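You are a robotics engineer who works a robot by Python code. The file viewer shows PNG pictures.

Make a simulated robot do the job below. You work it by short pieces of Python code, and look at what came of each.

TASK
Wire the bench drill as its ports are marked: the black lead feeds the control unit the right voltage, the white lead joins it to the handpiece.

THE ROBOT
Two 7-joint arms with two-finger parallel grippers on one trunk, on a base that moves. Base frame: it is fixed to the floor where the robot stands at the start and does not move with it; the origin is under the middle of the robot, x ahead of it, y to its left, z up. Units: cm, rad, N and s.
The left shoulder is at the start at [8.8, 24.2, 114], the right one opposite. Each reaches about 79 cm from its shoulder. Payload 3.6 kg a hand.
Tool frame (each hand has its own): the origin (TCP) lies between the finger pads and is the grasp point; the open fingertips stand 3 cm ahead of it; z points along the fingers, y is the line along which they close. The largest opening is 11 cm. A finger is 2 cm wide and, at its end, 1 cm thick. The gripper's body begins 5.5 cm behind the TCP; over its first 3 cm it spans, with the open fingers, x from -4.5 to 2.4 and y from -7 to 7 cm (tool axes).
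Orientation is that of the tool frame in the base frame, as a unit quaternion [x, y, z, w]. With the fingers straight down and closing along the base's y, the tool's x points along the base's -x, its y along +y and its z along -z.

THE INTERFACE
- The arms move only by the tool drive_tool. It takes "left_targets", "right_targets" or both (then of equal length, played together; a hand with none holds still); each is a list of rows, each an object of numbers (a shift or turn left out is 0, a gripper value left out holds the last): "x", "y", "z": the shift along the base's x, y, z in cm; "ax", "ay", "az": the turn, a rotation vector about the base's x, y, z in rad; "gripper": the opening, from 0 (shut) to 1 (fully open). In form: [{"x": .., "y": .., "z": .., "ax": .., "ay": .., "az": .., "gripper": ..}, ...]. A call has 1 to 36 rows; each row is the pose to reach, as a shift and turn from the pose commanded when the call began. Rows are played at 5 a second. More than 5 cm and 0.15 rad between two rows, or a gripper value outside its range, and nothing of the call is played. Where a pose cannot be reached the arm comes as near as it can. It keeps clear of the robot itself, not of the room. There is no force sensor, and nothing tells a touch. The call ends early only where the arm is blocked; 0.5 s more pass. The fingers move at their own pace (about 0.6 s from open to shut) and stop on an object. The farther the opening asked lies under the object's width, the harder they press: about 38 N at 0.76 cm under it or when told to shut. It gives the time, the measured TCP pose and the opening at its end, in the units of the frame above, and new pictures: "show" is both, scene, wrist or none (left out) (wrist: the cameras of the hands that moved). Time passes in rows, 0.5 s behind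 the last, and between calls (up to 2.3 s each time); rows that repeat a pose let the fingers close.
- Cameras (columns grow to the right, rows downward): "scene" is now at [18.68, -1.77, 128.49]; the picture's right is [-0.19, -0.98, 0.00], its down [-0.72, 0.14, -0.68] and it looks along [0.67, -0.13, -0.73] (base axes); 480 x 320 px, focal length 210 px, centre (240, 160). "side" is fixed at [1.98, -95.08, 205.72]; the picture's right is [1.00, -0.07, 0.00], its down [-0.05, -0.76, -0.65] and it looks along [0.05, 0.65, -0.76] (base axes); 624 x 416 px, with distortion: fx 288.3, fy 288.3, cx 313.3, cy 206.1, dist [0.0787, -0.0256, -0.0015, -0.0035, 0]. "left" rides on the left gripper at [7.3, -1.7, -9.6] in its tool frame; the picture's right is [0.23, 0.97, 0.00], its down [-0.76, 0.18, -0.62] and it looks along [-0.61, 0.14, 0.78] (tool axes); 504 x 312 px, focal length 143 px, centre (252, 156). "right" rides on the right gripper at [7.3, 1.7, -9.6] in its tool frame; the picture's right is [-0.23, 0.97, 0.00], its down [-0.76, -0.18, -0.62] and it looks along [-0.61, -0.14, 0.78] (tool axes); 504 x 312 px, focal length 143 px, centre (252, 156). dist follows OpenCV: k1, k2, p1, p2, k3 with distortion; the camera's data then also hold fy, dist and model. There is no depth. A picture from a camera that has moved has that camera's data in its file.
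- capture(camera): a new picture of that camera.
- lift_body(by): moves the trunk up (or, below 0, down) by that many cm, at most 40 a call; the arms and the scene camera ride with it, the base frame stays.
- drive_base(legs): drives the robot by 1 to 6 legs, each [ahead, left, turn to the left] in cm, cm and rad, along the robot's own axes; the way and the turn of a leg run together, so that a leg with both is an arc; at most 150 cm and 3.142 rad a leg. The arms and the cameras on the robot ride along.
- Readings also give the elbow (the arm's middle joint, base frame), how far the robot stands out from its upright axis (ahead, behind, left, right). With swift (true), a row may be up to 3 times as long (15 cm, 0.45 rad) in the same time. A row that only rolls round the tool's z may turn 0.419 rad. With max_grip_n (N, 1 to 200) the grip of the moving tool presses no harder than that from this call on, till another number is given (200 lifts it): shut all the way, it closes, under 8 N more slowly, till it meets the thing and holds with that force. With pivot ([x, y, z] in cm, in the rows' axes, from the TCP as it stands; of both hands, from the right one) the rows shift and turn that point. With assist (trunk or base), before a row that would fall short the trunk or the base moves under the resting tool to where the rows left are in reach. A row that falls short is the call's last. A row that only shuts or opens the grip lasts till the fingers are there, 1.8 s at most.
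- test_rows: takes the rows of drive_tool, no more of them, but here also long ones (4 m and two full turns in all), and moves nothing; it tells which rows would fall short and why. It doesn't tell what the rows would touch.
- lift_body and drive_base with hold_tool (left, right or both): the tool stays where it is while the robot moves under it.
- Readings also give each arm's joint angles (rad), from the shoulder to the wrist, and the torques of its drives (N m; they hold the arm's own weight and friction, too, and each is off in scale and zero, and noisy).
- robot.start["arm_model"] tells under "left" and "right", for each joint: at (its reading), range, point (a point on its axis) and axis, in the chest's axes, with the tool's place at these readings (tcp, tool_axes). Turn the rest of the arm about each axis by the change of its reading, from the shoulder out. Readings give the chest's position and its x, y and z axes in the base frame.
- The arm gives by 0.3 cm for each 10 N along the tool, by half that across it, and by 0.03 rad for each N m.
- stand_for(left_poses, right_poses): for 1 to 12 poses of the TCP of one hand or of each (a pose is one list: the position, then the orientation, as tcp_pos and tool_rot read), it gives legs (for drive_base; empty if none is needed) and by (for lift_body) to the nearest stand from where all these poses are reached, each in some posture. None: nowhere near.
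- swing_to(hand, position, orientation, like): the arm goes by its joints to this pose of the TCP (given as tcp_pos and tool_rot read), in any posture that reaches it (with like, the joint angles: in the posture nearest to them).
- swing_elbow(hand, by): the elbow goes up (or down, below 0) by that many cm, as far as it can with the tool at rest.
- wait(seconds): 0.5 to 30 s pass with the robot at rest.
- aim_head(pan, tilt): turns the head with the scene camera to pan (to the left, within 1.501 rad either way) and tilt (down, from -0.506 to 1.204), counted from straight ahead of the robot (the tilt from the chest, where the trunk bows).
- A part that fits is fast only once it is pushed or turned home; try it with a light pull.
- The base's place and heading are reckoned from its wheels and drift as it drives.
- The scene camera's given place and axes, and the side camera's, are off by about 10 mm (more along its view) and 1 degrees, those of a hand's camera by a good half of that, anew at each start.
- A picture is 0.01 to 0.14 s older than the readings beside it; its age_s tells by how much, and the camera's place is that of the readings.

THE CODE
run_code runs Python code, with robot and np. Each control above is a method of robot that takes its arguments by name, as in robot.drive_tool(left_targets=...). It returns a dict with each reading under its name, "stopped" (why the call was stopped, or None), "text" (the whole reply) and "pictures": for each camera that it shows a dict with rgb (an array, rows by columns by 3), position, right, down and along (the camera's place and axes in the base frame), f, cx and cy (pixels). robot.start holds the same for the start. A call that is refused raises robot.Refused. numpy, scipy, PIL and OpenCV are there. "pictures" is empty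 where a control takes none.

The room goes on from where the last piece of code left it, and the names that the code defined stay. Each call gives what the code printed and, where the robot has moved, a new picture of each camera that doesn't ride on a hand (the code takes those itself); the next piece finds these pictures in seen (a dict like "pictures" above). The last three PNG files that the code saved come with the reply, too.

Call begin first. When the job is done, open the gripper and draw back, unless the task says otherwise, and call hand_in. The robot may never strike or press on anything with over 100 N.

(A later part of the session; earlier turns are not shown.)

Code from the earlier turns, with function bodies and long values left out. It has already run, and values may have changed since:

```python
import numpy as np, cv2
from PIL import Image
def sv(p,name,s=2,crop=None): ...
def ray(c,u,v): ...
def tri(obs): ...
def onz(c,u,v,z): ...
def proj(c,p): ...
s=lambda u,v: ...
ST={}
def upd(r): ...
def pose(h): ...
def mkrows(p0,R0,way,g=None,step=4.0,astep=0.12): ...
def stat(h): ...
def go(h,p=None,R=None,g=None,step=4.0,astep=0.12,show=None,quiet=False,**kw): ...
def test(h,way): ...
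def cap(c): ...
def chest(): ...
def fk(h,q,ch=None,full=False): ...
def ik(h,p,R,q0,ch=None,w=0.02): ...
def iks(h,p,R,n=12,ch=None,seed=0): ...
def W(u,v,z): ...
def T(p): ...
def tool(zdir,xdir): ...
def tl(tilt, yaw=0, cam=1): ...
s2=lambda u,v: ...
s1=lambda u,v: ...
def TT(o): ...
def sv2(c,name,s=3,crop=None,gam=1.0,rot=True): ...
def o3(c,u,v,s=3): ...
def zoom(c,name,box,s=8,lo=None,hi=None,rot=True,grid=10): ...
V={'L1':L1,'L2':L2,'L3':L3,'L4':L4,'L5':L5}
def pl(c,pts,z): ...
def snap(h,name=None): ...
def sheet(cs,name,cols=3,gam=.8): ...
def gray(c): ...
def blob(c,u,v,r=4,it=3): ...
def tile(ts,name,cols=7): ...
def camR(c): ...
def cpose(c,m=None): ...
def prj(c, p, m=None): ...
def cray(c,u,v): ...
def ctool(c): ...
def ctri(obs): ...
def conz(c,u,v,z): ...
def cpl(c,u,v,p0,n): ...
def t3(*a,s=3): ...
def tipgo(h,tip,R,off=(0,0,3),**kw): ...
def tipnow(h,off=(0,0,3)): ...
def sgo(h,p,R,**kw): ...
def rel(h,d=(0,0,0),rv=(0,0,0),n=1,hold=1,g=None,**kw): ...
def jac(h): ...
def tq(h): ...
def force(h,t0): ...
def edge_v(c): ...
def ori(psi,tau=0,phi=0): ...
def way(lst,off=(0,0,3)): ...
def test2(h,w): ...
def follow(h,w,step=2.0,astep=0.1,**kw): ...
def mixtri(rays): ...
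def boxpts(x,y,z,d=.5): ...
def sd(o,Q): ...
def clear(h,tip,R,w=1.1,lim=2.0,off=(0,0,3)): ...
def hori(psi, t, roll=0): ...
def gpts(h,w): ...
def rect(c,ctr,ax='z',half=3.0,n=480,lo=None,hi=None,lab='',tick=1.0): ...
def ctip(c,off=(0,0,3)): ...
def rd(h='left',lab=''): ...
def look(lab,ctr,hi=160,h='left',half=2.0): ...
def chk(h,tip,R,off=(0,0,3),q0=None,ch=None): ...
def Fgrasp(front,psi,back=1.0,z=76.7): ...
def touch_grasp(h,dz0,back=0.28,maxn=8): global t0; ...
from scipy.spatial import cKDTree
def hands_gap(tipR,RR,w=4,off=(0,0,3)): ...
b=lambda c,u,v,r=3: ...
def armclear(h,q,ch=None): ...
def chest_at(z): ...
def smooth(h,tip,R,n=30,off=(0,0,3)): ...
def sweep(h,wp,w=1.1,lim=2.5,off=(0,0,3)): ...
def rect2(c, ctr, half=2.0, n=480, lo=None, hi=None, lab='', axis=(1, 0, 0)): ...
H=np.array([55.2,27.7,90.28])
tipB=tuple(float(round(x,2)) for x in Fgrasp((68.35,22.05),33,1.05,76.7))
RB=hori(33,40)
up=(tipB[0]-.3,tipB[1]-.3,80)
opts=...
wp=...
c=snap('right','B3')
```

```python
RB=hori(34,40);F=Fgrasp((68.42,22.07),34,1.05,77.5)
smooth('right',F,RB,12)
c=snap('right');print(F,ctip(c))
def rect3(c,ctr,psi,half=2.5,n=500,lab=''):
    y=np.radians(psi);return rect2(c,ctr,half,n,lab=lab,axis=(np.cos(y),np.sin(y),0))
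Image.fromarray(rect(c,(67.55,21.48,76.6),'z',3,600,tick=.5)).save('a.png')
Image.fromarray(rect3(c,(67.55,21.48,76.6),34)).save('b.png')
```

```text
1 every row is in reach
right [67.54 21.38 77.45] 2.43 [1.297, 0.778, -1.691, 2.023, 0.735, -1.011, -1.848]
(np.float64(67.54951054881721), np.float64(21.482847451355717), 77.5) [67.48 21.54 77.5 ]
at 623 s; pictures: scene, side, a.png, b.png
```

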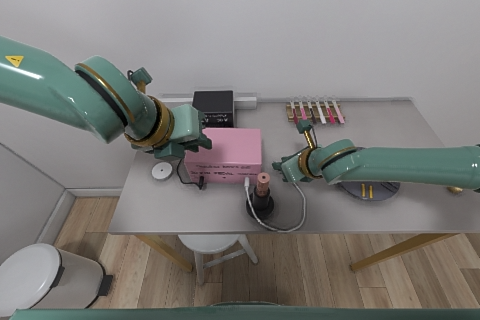

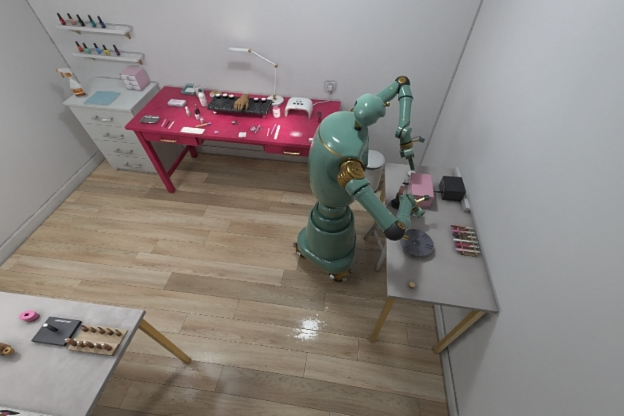

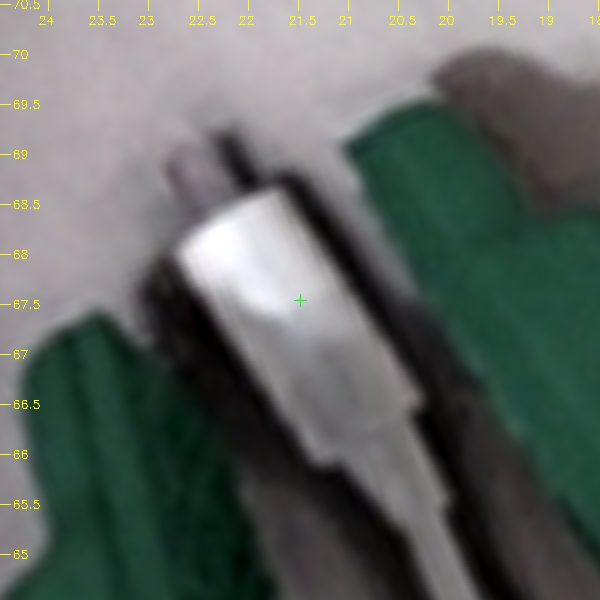

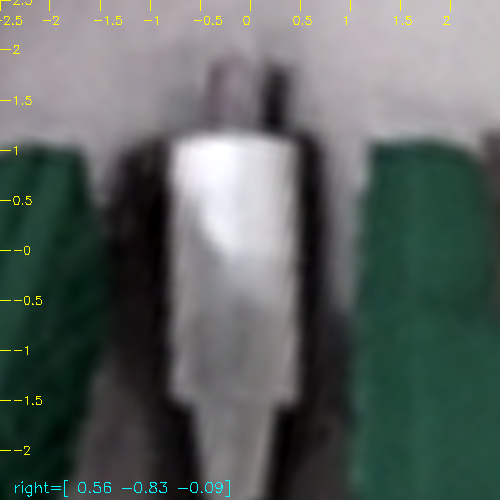

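```python
rel('right',(0,0,-.6),n=3);t0=tq('right');rd('right');cz=0;zs=[]
for i in range(8):
    rel('right',(0,0,-.1));cz-=.1;rd('right',lab=round(cz,2));zs.append(tipnow('right')[2])
    if force('right',t0)[2]<-5 and zs[-1]<76.75 or (len(zs)>2 and abs(zs[-1]-zs[-3])<0.03 and zs[-1]<76.75): break
```

```text
[67.68 21.52 76.83] [67.51 21.37 76.88] [0. 0. 0.] 2.43
-0.1 [67.55 21.5  76.86] [67.52 21.6  76.85] [-3.5  -2.65  2.81] 2.43
-0.2 [67.56 21.7  76.77] [67.57 21.6  76.71] [-0.14  0.19  1.21] 2.43
-0.3 [67.51 21.7  76.72] [67.44 21.6  76.77] [ 3.45  1.41 -1.59] 2.43
-0.4 [67.65 21.46 76.63] [67.58 21.57 76.6 ] [-1.28 -1.65 -1.85] 2.43
-0.5 [67.64 21.46 76.63] [67.48 21.57 76.56] [ 1.73  0.61 -5.99] 2.43
at 627 s; pictures: scene, side
```

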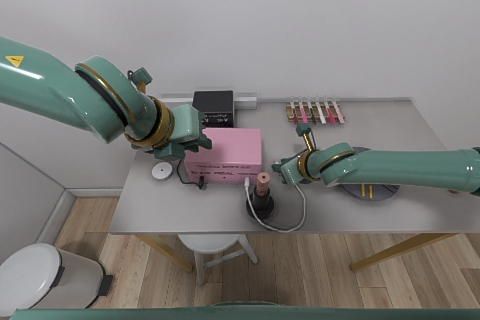

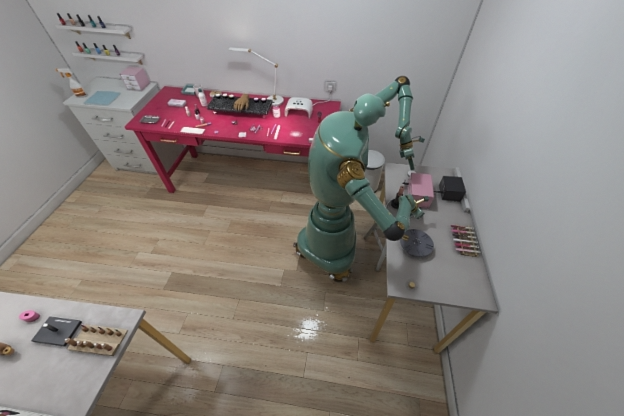

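```python
rel('right',(0,0,.25),n=1);ca=rd('right')
rel('right',g=0,hold=6,max_grip_n=15);cb=rd('right')
rel('right',g=0,hold=3,max_grip_n=200);cc=rd('right')
V['Bg']=cc
tile([rect3(x,(67.55,21.48,76.6),34,2.5,420) for x in (ca,cb,cc)],'a.png',3)
```

```text
[67.65 21.47 76.63] [67.56 21.65 76.67] [-2.18 -0.53 -1.16] 2.42
 [67.6  21.43 76.62] [67.52 21.62 76.67] [-0.81 -0.96  0.92] 1.11
 [67.65 21.44 76.63] [67.57 21.61 76.67] [-5.8  -2.93  1.65] 1.11
at 631 s; pictures: scene, side, a.png
```

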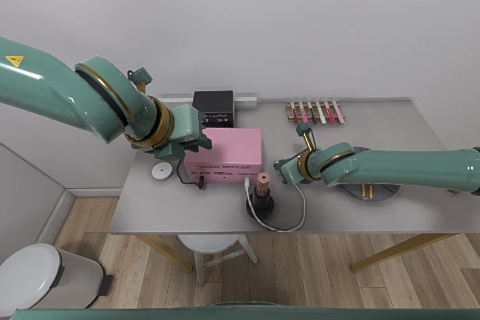

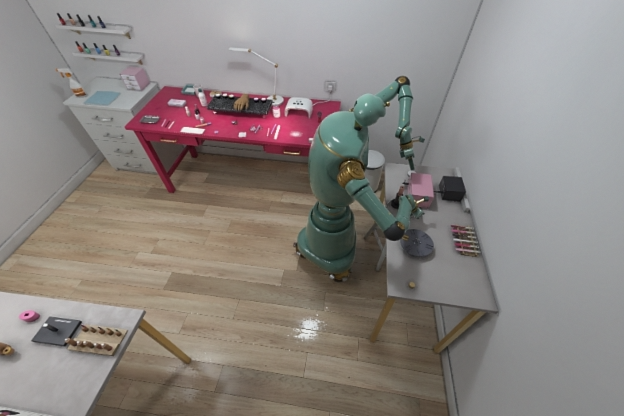

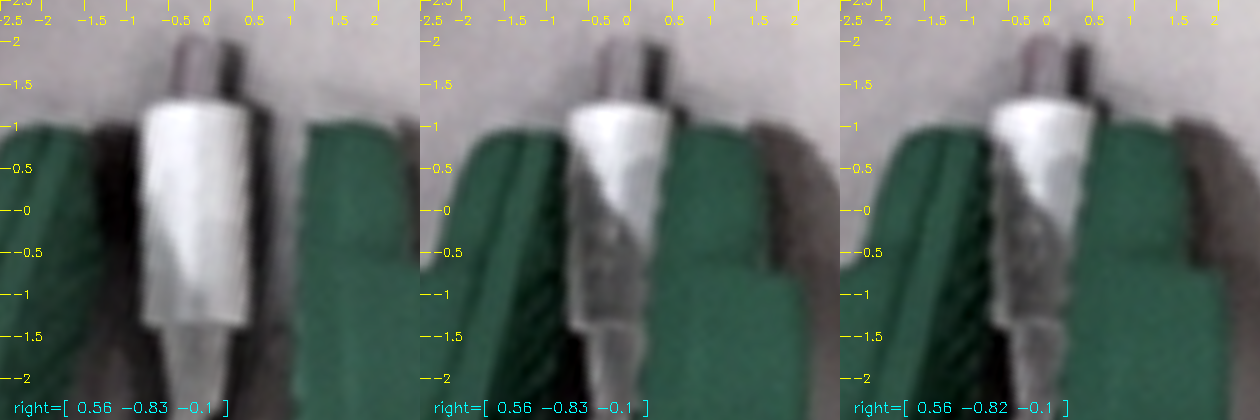

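```python
PINR=np.array([1.55,0,4.37]);print(tipnow('right',PINR))
RF=ori(295,50,115)
wp=[((68,21.5,81),RB),((66,19,86),hori(25,38)),((64,18,89),ori(340,38,40)),((61,18,92),ori(305,40,65)),((58,20,93.5),ori(295,45,95)),((56.5,24,93.5),RF),((55.2,27.7,93),RF),((55.2,27.7,89.4),RF)]
sweep('right',wp,1.1,4,PINR)
print(test2('right',way(wp,PINR)))
for tp,R in wp: print(tp,T(R.apply([0.766,0,0.643])),hands_gap(tp,R,1.1,PINR))
```

```text
[69.37 22.59 76.58]
(68, 21.5, 81) [ 1.32  0.85 -1.64  2.14  0.83 -1.09 -1.87] 0.0 {('fing', 'table'): 0.76, ('body', 'pink'): 3.25, ('body', 'carousel'): 3.36, ('fing', 'pink'): 3.97}
(66, 19, 86) [ 1.41  0.91 -1.59  2.33  1.   -1.39 -1.61] 0.0 {}
(64, 18, 89) [ 1.38  1.03 -1.43  2.39  1.21 -1.26 -0.99] 0.0 {}
(61, 18, 92) [ 1.43  1.14 -1.33  2.34  1.68 -1.08 -0.71] 0.0 {}
(58, 20, 93.5) [ 1.46  1.07 -1.31  2.14  2.27 -1.19 -0.77] 0.0 {}
(56.5, 24, 93.5) [ 1.49  0.87 -1.37  1.94  2.55 -1.37 -0.72] 0.0 {}
(55.2, 27.7, 93) [ 1.49  0.79 -1.38  1.98  2.45 -1.28 -0.65] 0.0 {}
(55.2, 27.7, 89.4) [ 1.41  0.78 -1.4   1.96  2.38 -1.25 -0.71] 0.0 {('fing', 'hp'): 0.4}
9 every row is in reach
True
(68, 21.5, 81) [ 0.83  0.56 -0.  ] 16.3
(66, 19, 86) [ 0.91  0.42 -0.04] 16.8
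(64, 18, 89) [ 0.96 -0.06 -0.27] 17.9
(61, 18, 92) [ 0.65 -0.17 -0.74] 18.8
(58, 20, 93.5) [ 0.27 -0.03 -0.96] 17.3
(56.5, 24, 93.5) [-0.  0. -1.] 13.3
(55.2, 27.7, 93) [-0.  0. -1.] 9.8
(55.2, 27.7, 89.4) [-0.  0. -1.] 10.2
at 631 s; pictures: scene, side
```

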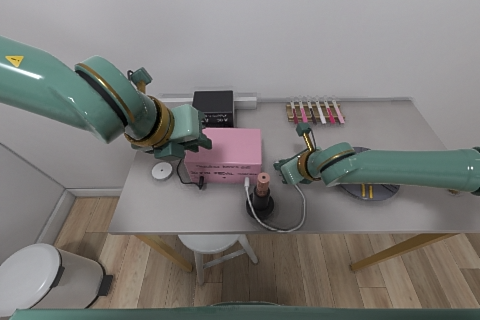

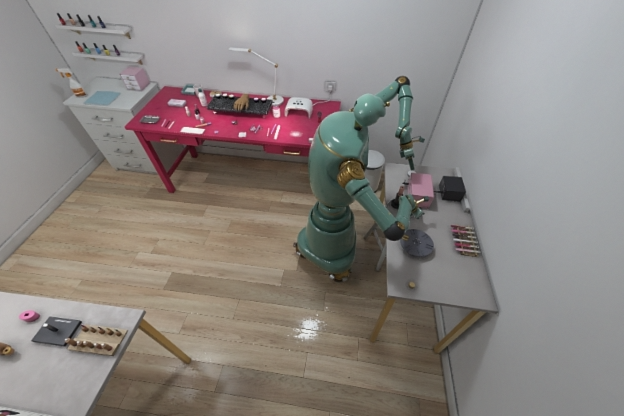

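```python
smooth('right',(69,22.3,79),RB,8,PINR)
follow('right',way(wp[:4],PINR),1.2,0.06)
c=snap('right');sv2(c,'r.png',2)
cs=cap('scene');sv(np.asarray(cs['rgb']),'s.png',4,(210,110,380,250))
```

```text
1 every row is in reach
right [67.28 21.28 79.13] 1.11 [1.328, 0.798, -1.686, 2.07, 0.784, -1.054, -1.843]
5 every row is in reach
right [59.48 18.16 93.46] 1.11 [1.443, 1.152, -1.349, 2.353, 1.672, -1.07, -0.7]
at 640 s; pictures: scene, side, r.png, s.png
```

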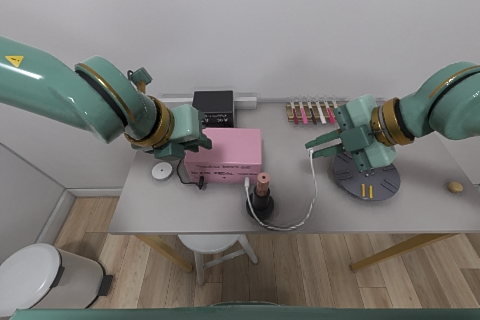

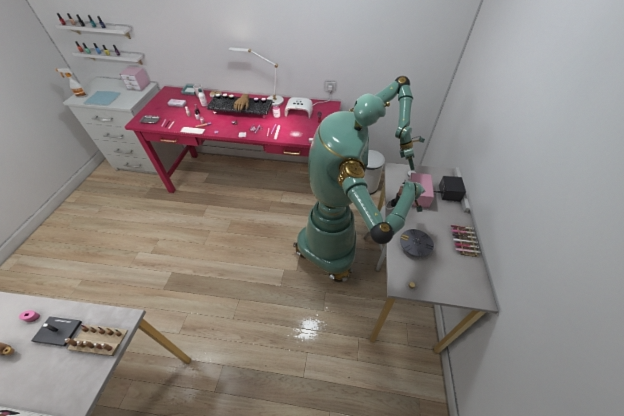

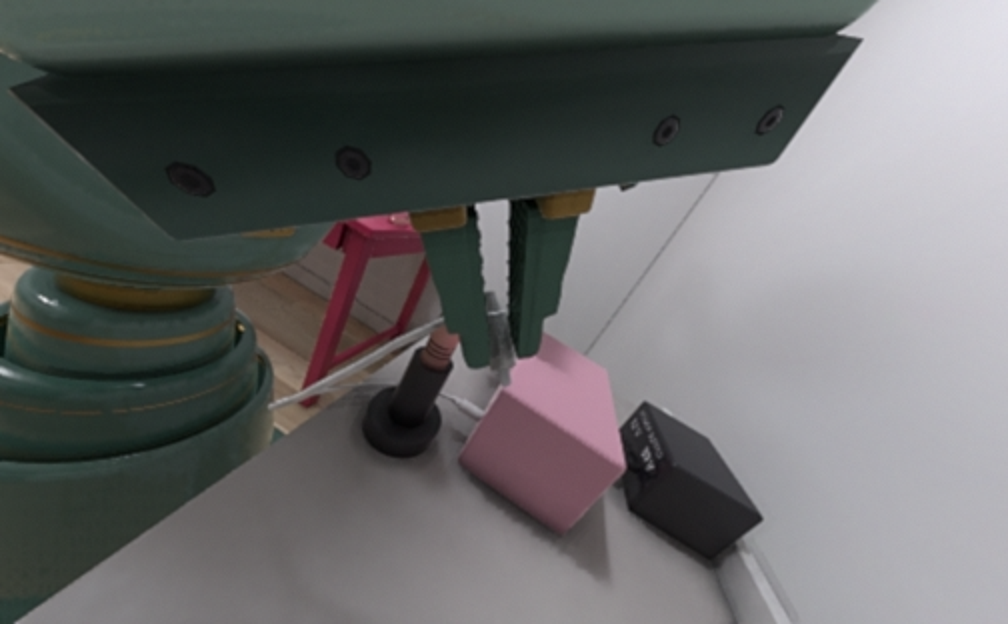

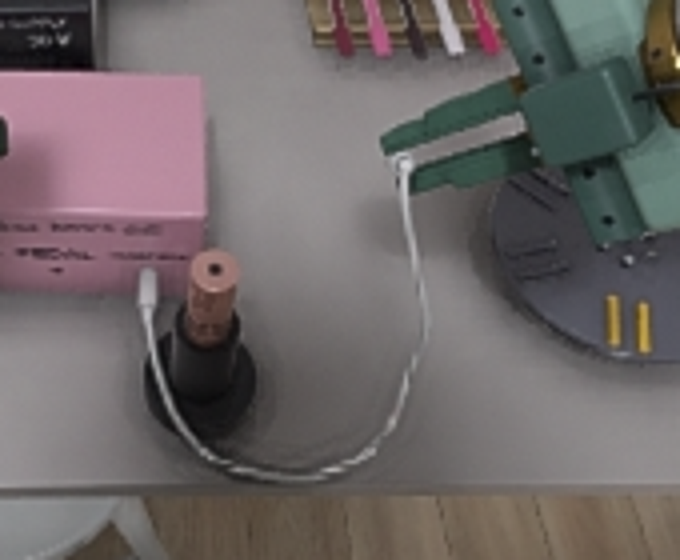

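```python
follow('right',way(wp[4:7],PINR),1.0,0.05)
c=snap('right','H0');sv2(c,'r.png',2);print(tipnow('right',PINR),ctip(c,PINR))
cs=cap('scene');sv(np.asarray(cs['rgb']),'s.png',4,(210,110,380,250))
Image.fromarray(rect2(c,H+[0,0,1.5],3,600,axis=(0,0,1))).save('a.png')
RL=ori(-48,15,210)
wpl=[((60,42,94),ori(-20,10,330)),((57,41,92),ori(-40,8,230)),((54.7,39,85.5),RL)]
sweep('left',wpl,2,3.5);test2('left',way(wpl))
def gapL(tip,R):
    pr,Rr=pose('right');A=pr+Rr.apply(np.vstack(list(gpts('right',1.1).values())))
    B=W(*tip)-R.apply([0,0,3])+R.apply(np.vstack(list(gpts('left',2.1).values())))
    return round(float(cKDTree(A).query(B)[0].min()),1)
print([gapL(*w) for w in wpl])
```

```text
3 every row is in reach
right [55.38 27.74 94.92] 1.11 [1.517, 0.792, -1.421, 1.981, 2.459, -1.251, -0.67]
[55.36 27.79 92.85] [55.27 27.74 92.83]
(60, 42, 94) [ 2.38  0.51 -2.19  2.16  2.05 -1.13 -1.7 ] 0.0 {}
(57, 41, 92) [ 2.23  0.52 -2.1   2.07  2.28 -1.25 -2.16] 0.0 {}
(54.7, 39, 85.5) [ 2.02  0.46 -2.1   1.99  2.23 -1.2  -2.33] 0.0 {}
3 every row is in reach
[10.8, 9.1, 6.1]
at 645 s; pictures: scene, side, r.png, s.png, a.png
```

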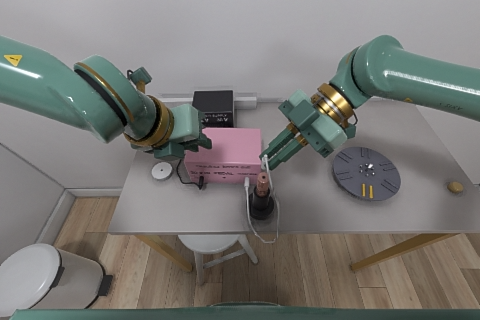

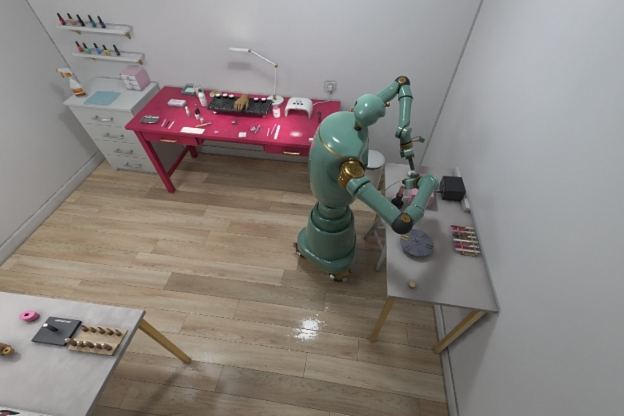

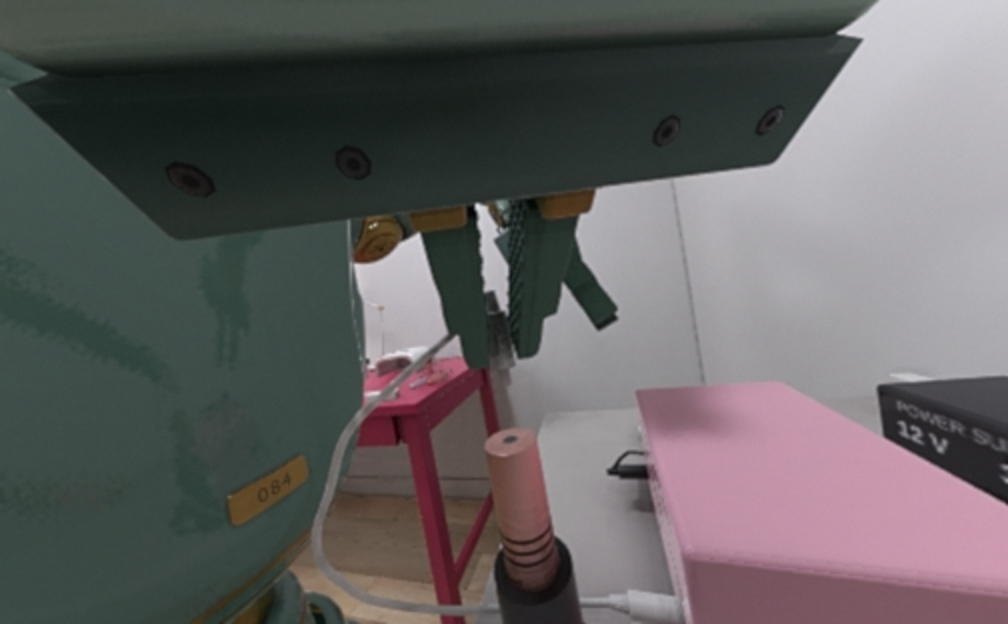

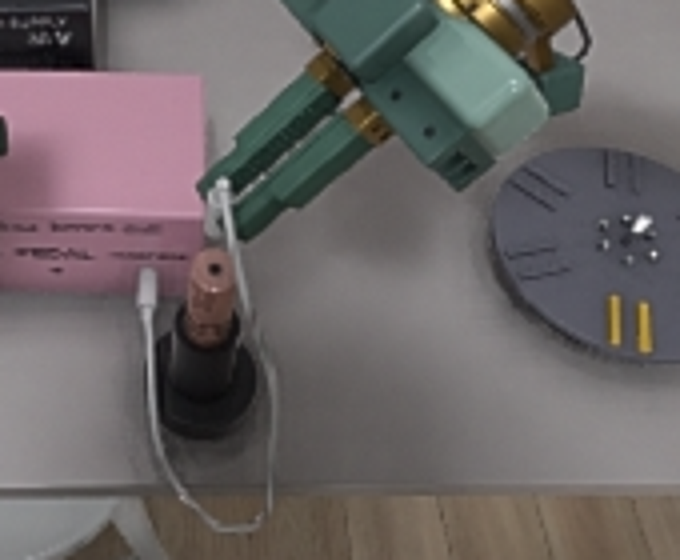

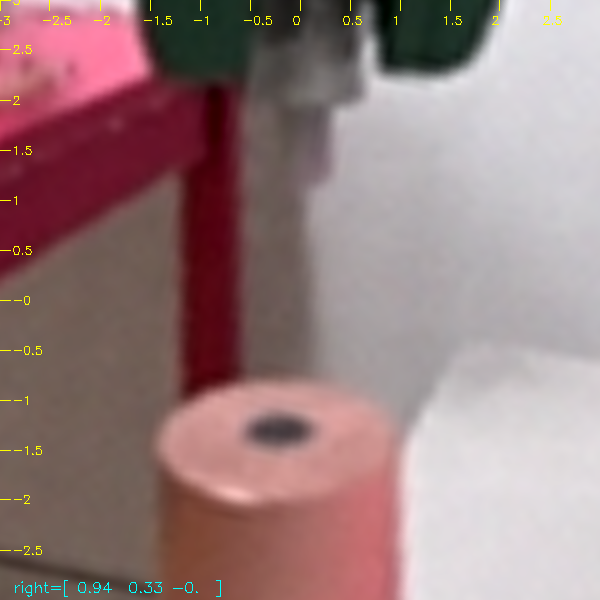

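```python
follow('left',way(wpl),1.5,0.08)
cl=snap('left','HL0');cr=snap('right');sv2(cl,'l.png',2)
def both(ctr,half=2.0,n=560):
    cl=snap('left');cr=snap('right');print(tipnow('right',PINR),ctip(cr,PINR),force('right',t0),ST['right_opening'])
    return [rect2(cl,ctr,half,n,axis=(0,0,1),lab='L'),rect2(cr,ctr,half,n,axis=(0,0,1),lab='R')]
t0=tq('right')
tile(both(H+[0,0,2],4,700),'a.png',2)
```

```text
3 every row is in reach
left [54.75 39.09 85.72] 2.06 [2.025, 0.464, -2.087, 1.997, 2.241, -1.213, -2.316]
[55.33 27.81 92.9 ] [55.26 27.75 92.88] [0. 0. 0.] 1.11
at 649 s; pictures: scene, side, l.png, a.png
```

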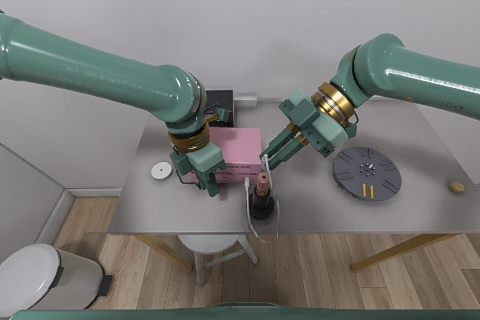

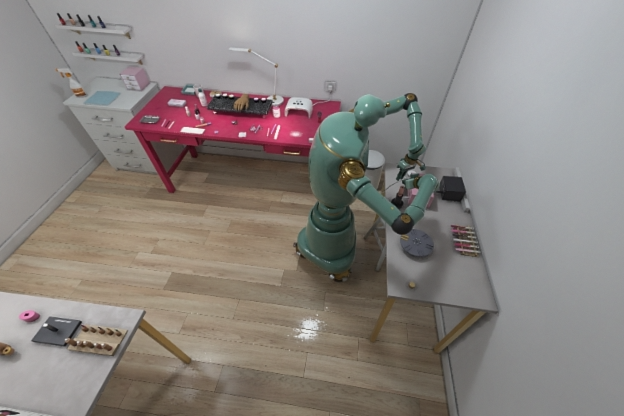

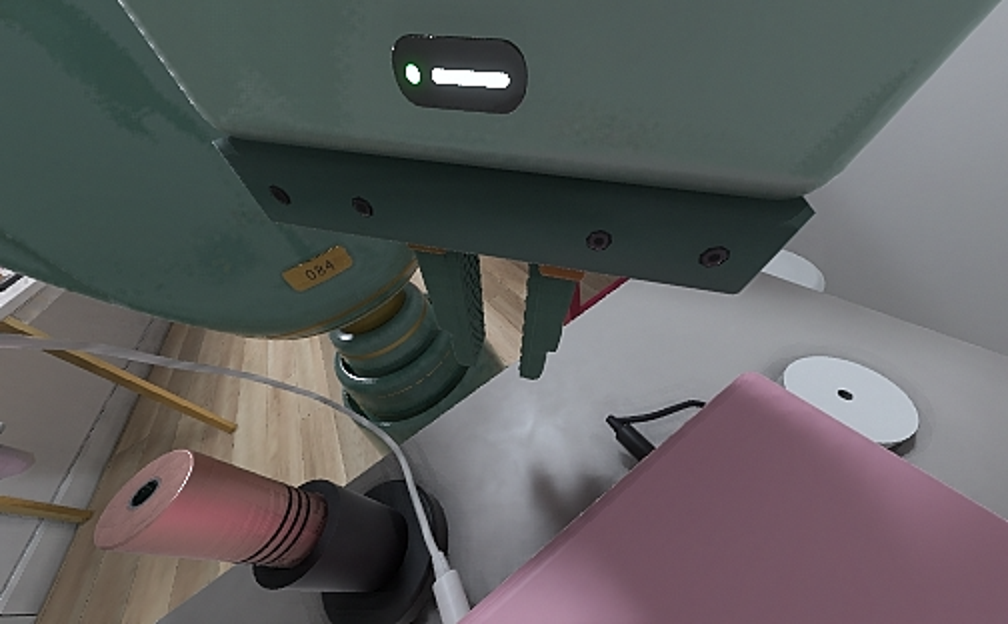

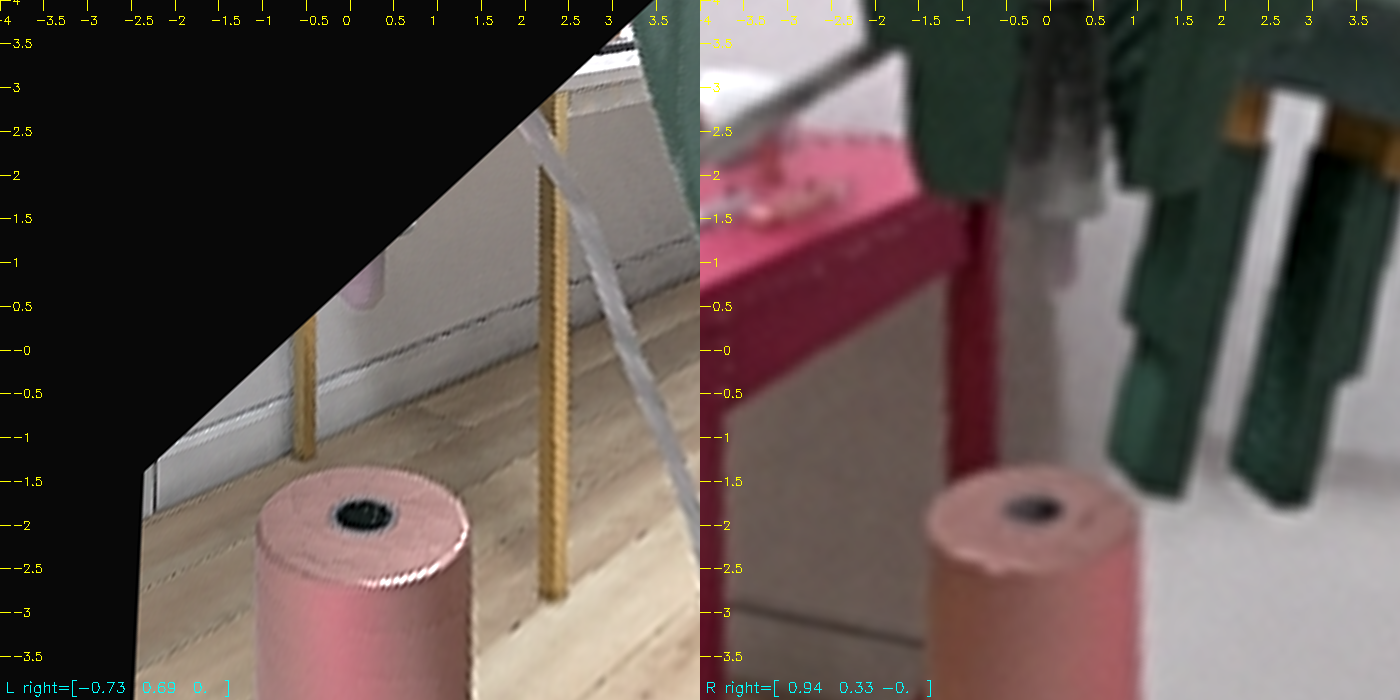

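```python
rel('right',(-0.2,-0.17,-1.55),n=6,hold=2)
tile(both(H+[0,0,1],2.5,700),'a.png',2)
```

```text
[55.02 27.66 91.45] [55.14 27.58 91.27] [-1.34 -0.85  1.9 ] 1.11
at 651 s; pictures: scene, side, a.png
```

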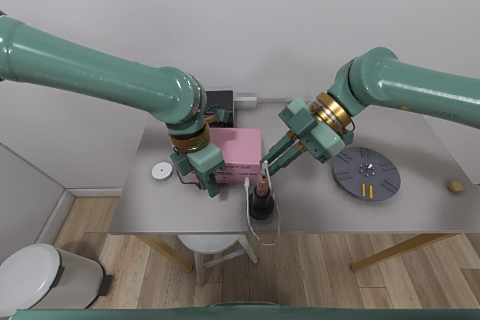

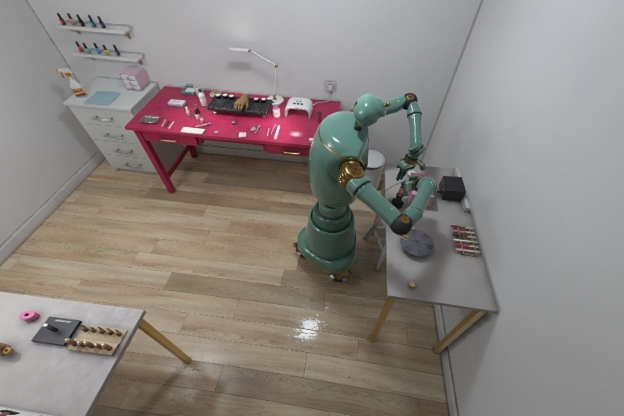

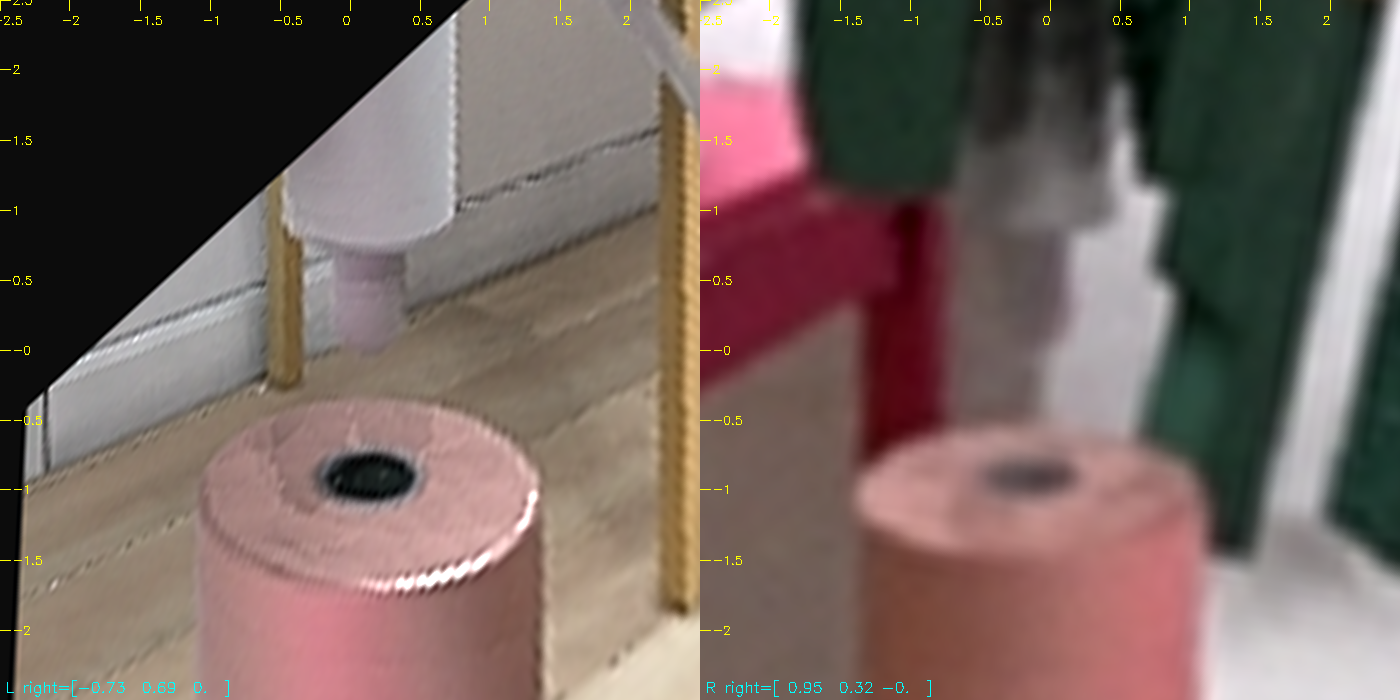

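```python
rel('right',(0,0,-0.7),n=4,hold=2)
t0=tq('right')
tile(both(H+[0,0,.6],2.0,700),'a.png',2)
```

```text
[55.12 27.7  90.69] [54.97 27.63 90.67] [0. 0. 0.] 1.11
at 652 s; pictures: scene, side, a.png
```

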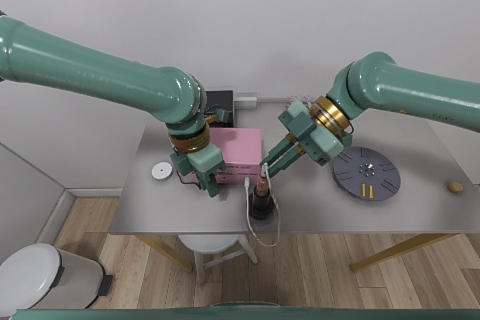

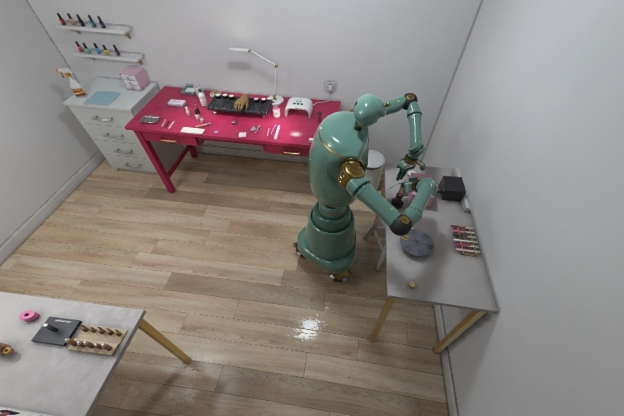

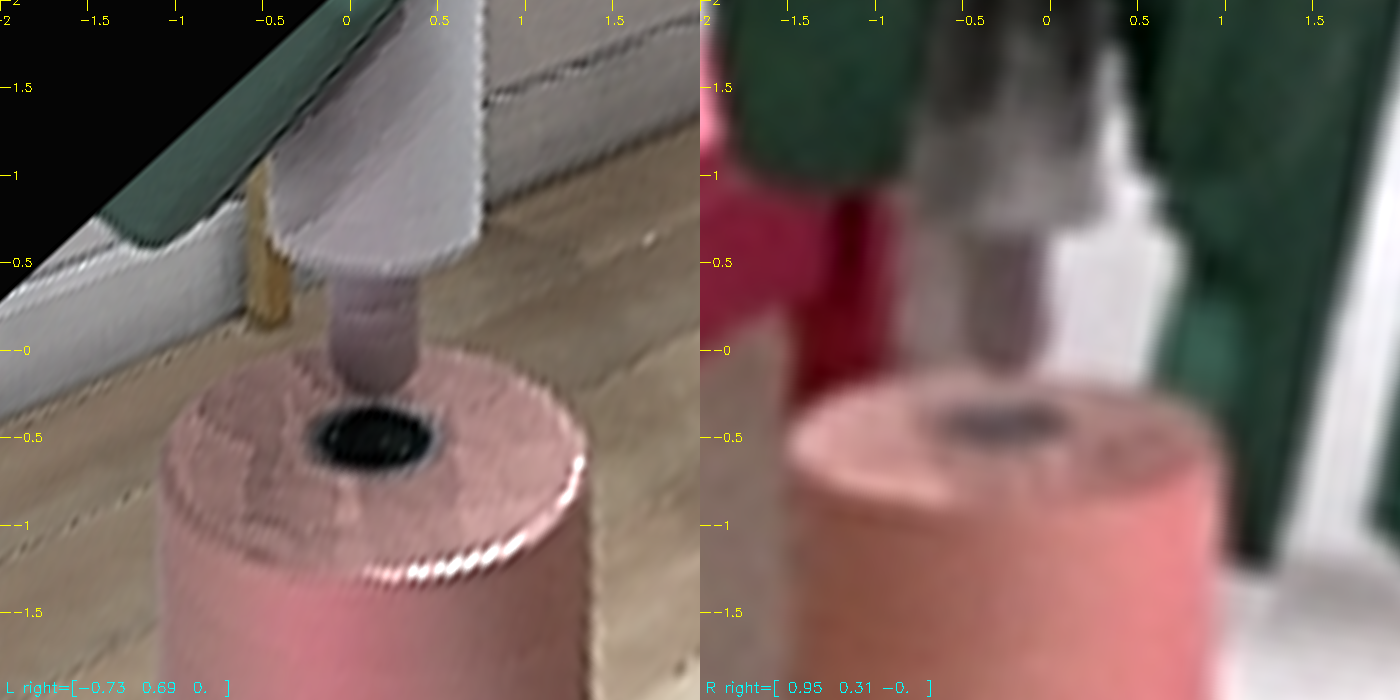

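```python
ts=[];cum=0
for i in range(8):
    rel('right',(0,0,-0.15));cum+=.15
    print(i,round(cum,2),end=' ');b=both(H+[0,0,.4],1.8,340);ts.append(b[0]);f=force('right',t0)
    if f[2]<-12: break
tile(ts,'a.png',4);tile(both(H+[0,0,.4],2.0,560),'b.png',2)
```

```text
0 0.15 [55.11 27.65 90.58] [55.01 27.55 90.6 ] [-0.36 -0.89  0.31] 1.11
1 0.3 [55.16 27.57 90.43] [55.14 27.72 90.35] [-0.47 -1.25 -0.12] 1.11
2 0.45 [55.3  27.58 90.24] [55.1  27.46 90.25] [ 0.56 -0.54 -1.69] 1.11
3 0.6 [55.14 27.53 90.16] [55.07 27.57 90.06] [-1.63 -4.52 -2.73] 1.11
4 0.75 [55.12 27.62 90.12] [54.97 27.52 90.02] [ 0.52 -0.73 -5.56] 1.11
5 0.9 [55.1  27.64 90.01] [54.97 27.54 89.95] [ 0.55 -3.04 -4.98] 1.11
6 1.05 [55.24 27.65 89.98] [55.03 27.58 90.07] [-0.59 -3.5  -6.5 ] 1.11
7 1.2 [55.1  27.78 89.88] [55.03 27.67 89.9 ] [-1.13 -3.13 -8.5 ] 1.11
[55.1  27.78 89.88] [55.03 27.67 89.9 ] [-1.13 -3.13 -8.5 ] 1.11
at 657 s; pictures: scene, side, a.png, b.png
```

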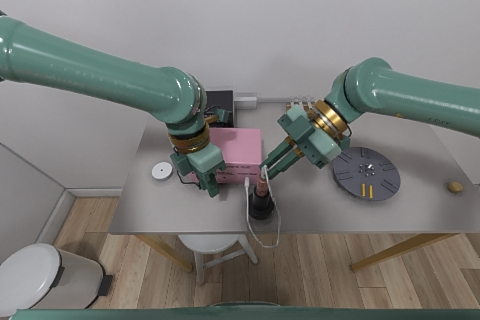

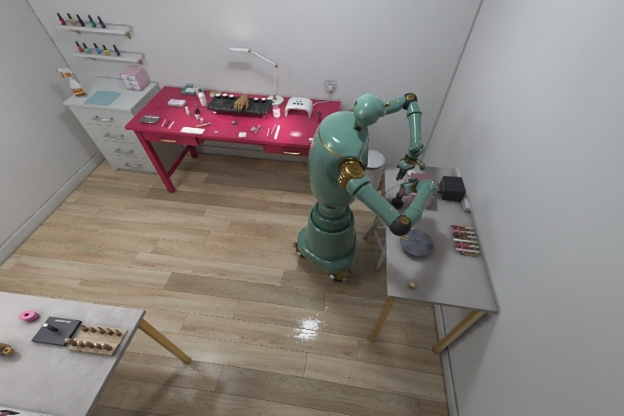

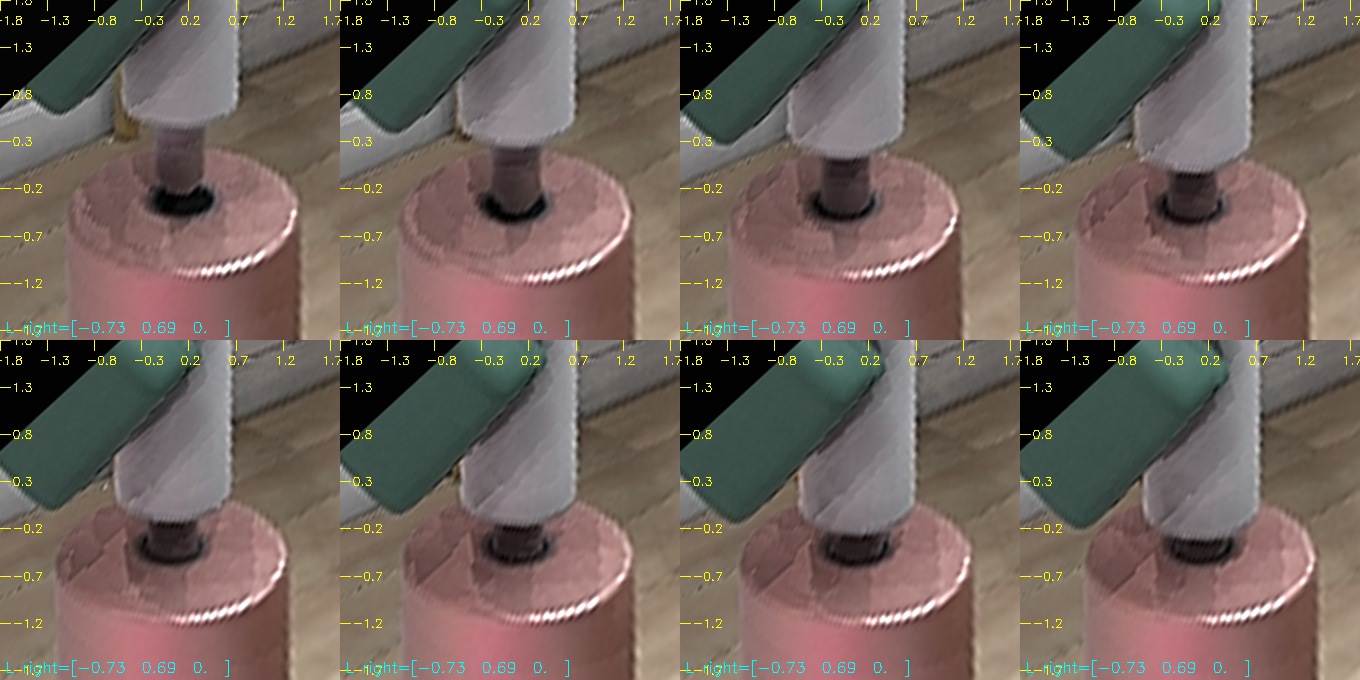

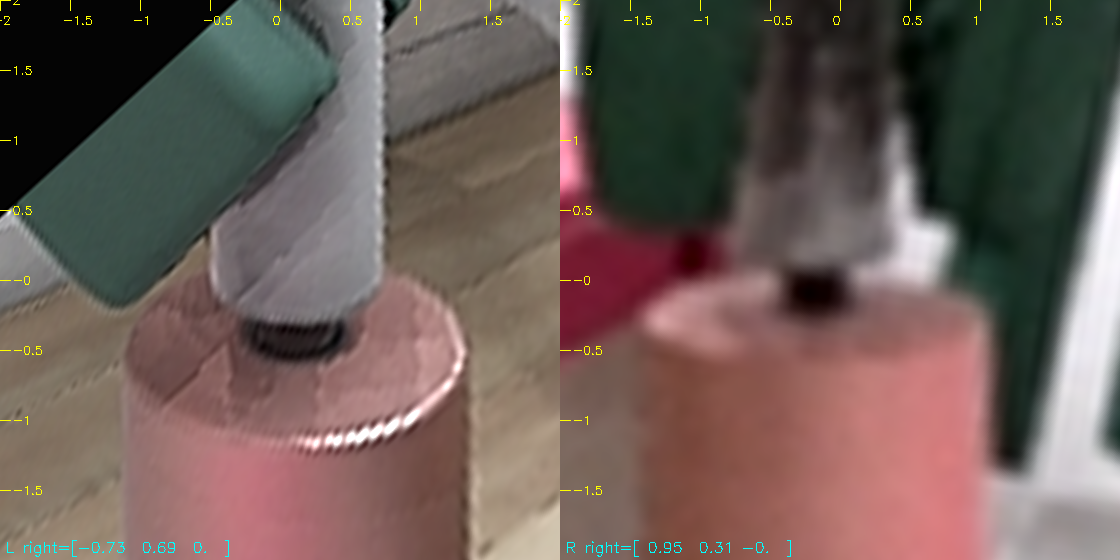

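```python
ts=[]
for i in range(10):
    rel('right',(0,0,-0.15));cum+=.15
    print(i,round(cum,2),end=' ');b=both(H+[0,0,.4],1.8,300);ts.append(b[0]);f=force('right',t0)
    if f[2]<-21.5: break
tile(ts,'a.png',5);tile(both(H+[0,0,.4],2.0,560),'b.png',2)
```

```text
0 1.35 [55.14 27.78 89.86] [55.07 27.68 89.86] [-0.19 -2.12 -9.75] 1.11
1 1.5 [55.05 27.6  89.71] [55.01 27.56 89.59] [-1.03 -2.13 -6.65] 1.11
2 1.65 [55.14 27.62 89.4 ] [55.22 27.66 89.47] [ 0.38 -1.71 -8.98] 1.11
3 1.8 [55.18 27.65 89.4 ] [55.16 27.47 89.49] [  0.87  -3.4  -13.26] 1.11
4 1.95 [55.1  27.68 89.4 ] [55.08 27.61 89.5 ] [  0.97  -2.88 -15.93] 1.11
5 2.1 [55.12 27.71 89.39] [55.12 27.61 89.36] [  2.52   0.14 -22.43] 1.11
[55.12 27.71 89.39] [55.12 27.61 89.36] [  2.52   0.14 -22.43] 1.11
at 660 s; pictures: scene, side, a.png, b.png
```

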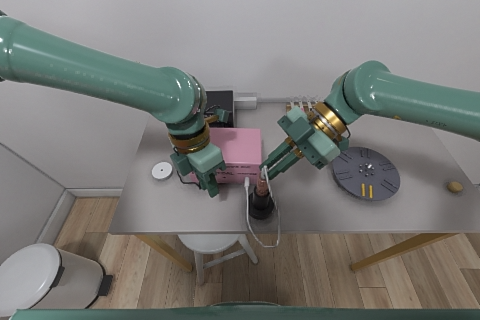

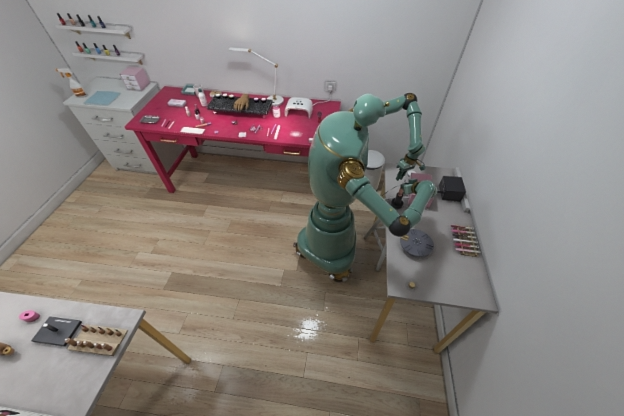

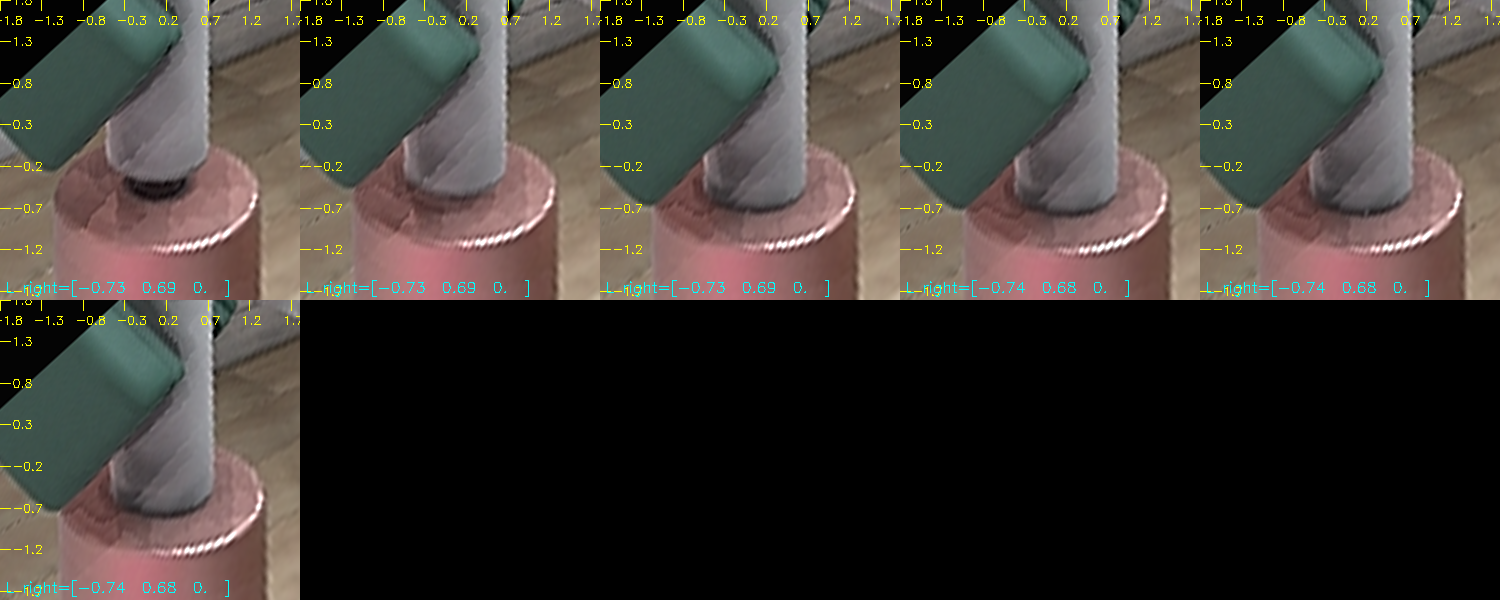

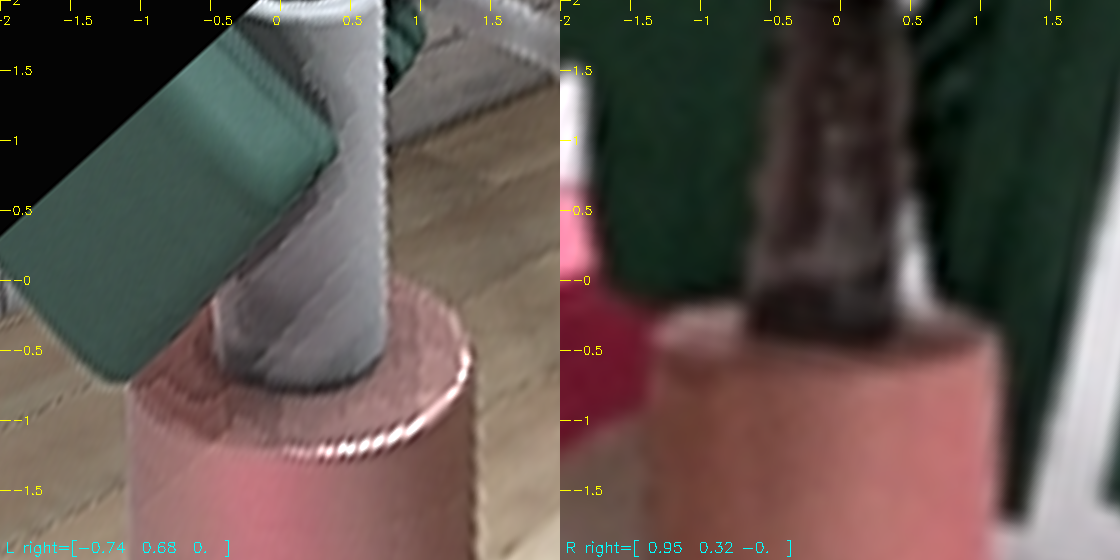

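```python
ts=[]
rel('right',(0,0,0.75),n=4);ts.append(both(H+[0,0,0],1.8,340)[0])
rel('right',(0,0,0.15),n=1);ts.append(both(H+[0,0,0],1.8,340)[0])
rel('right',(0,0,0.2),n=2);ts.append(both(H+[0,0,0],1.8,340)[0])
rel('right',(0,0,-0.25),n=2);ts.append(both(H+[0,0,0],1.8,340)[0])
rel('right',(0,0,-0.2),n=2);ts.append(both(H+[0,0,0],1.8,340)[0])
tile(ts,'a.png',5)
c=snap('right');sv2(c,'r.png',2)
cs=cap('scene');sv(np.asarray(cs['rgb']),'s.png',6,(220,130,330,255))
```

```text
[55.13 27.65 89.42] [55.09 27.71 89.43] [-1.75 -3.5   0.86] 1.11
[54.99 27.56 89.5 ] [55.03 27.51 89.46] [-0.63 -2.28  3.09] 1.11
[55.07 27.6  89.61] [54.98 27.43 89.63] [0.15 0.28 3.11] 1.11
[55.1  27.67 89.46] [54.89 27.6  89.49] [-1.37 -2.46 -1.1 ] 1.11
[55.06 27.49 89.43] [54.98 27.57 89.43] [-2.33 -3.03 -5.5 ] 1.11
at 664 s; pictures: scene, side, a.png, r.png, s.png
```

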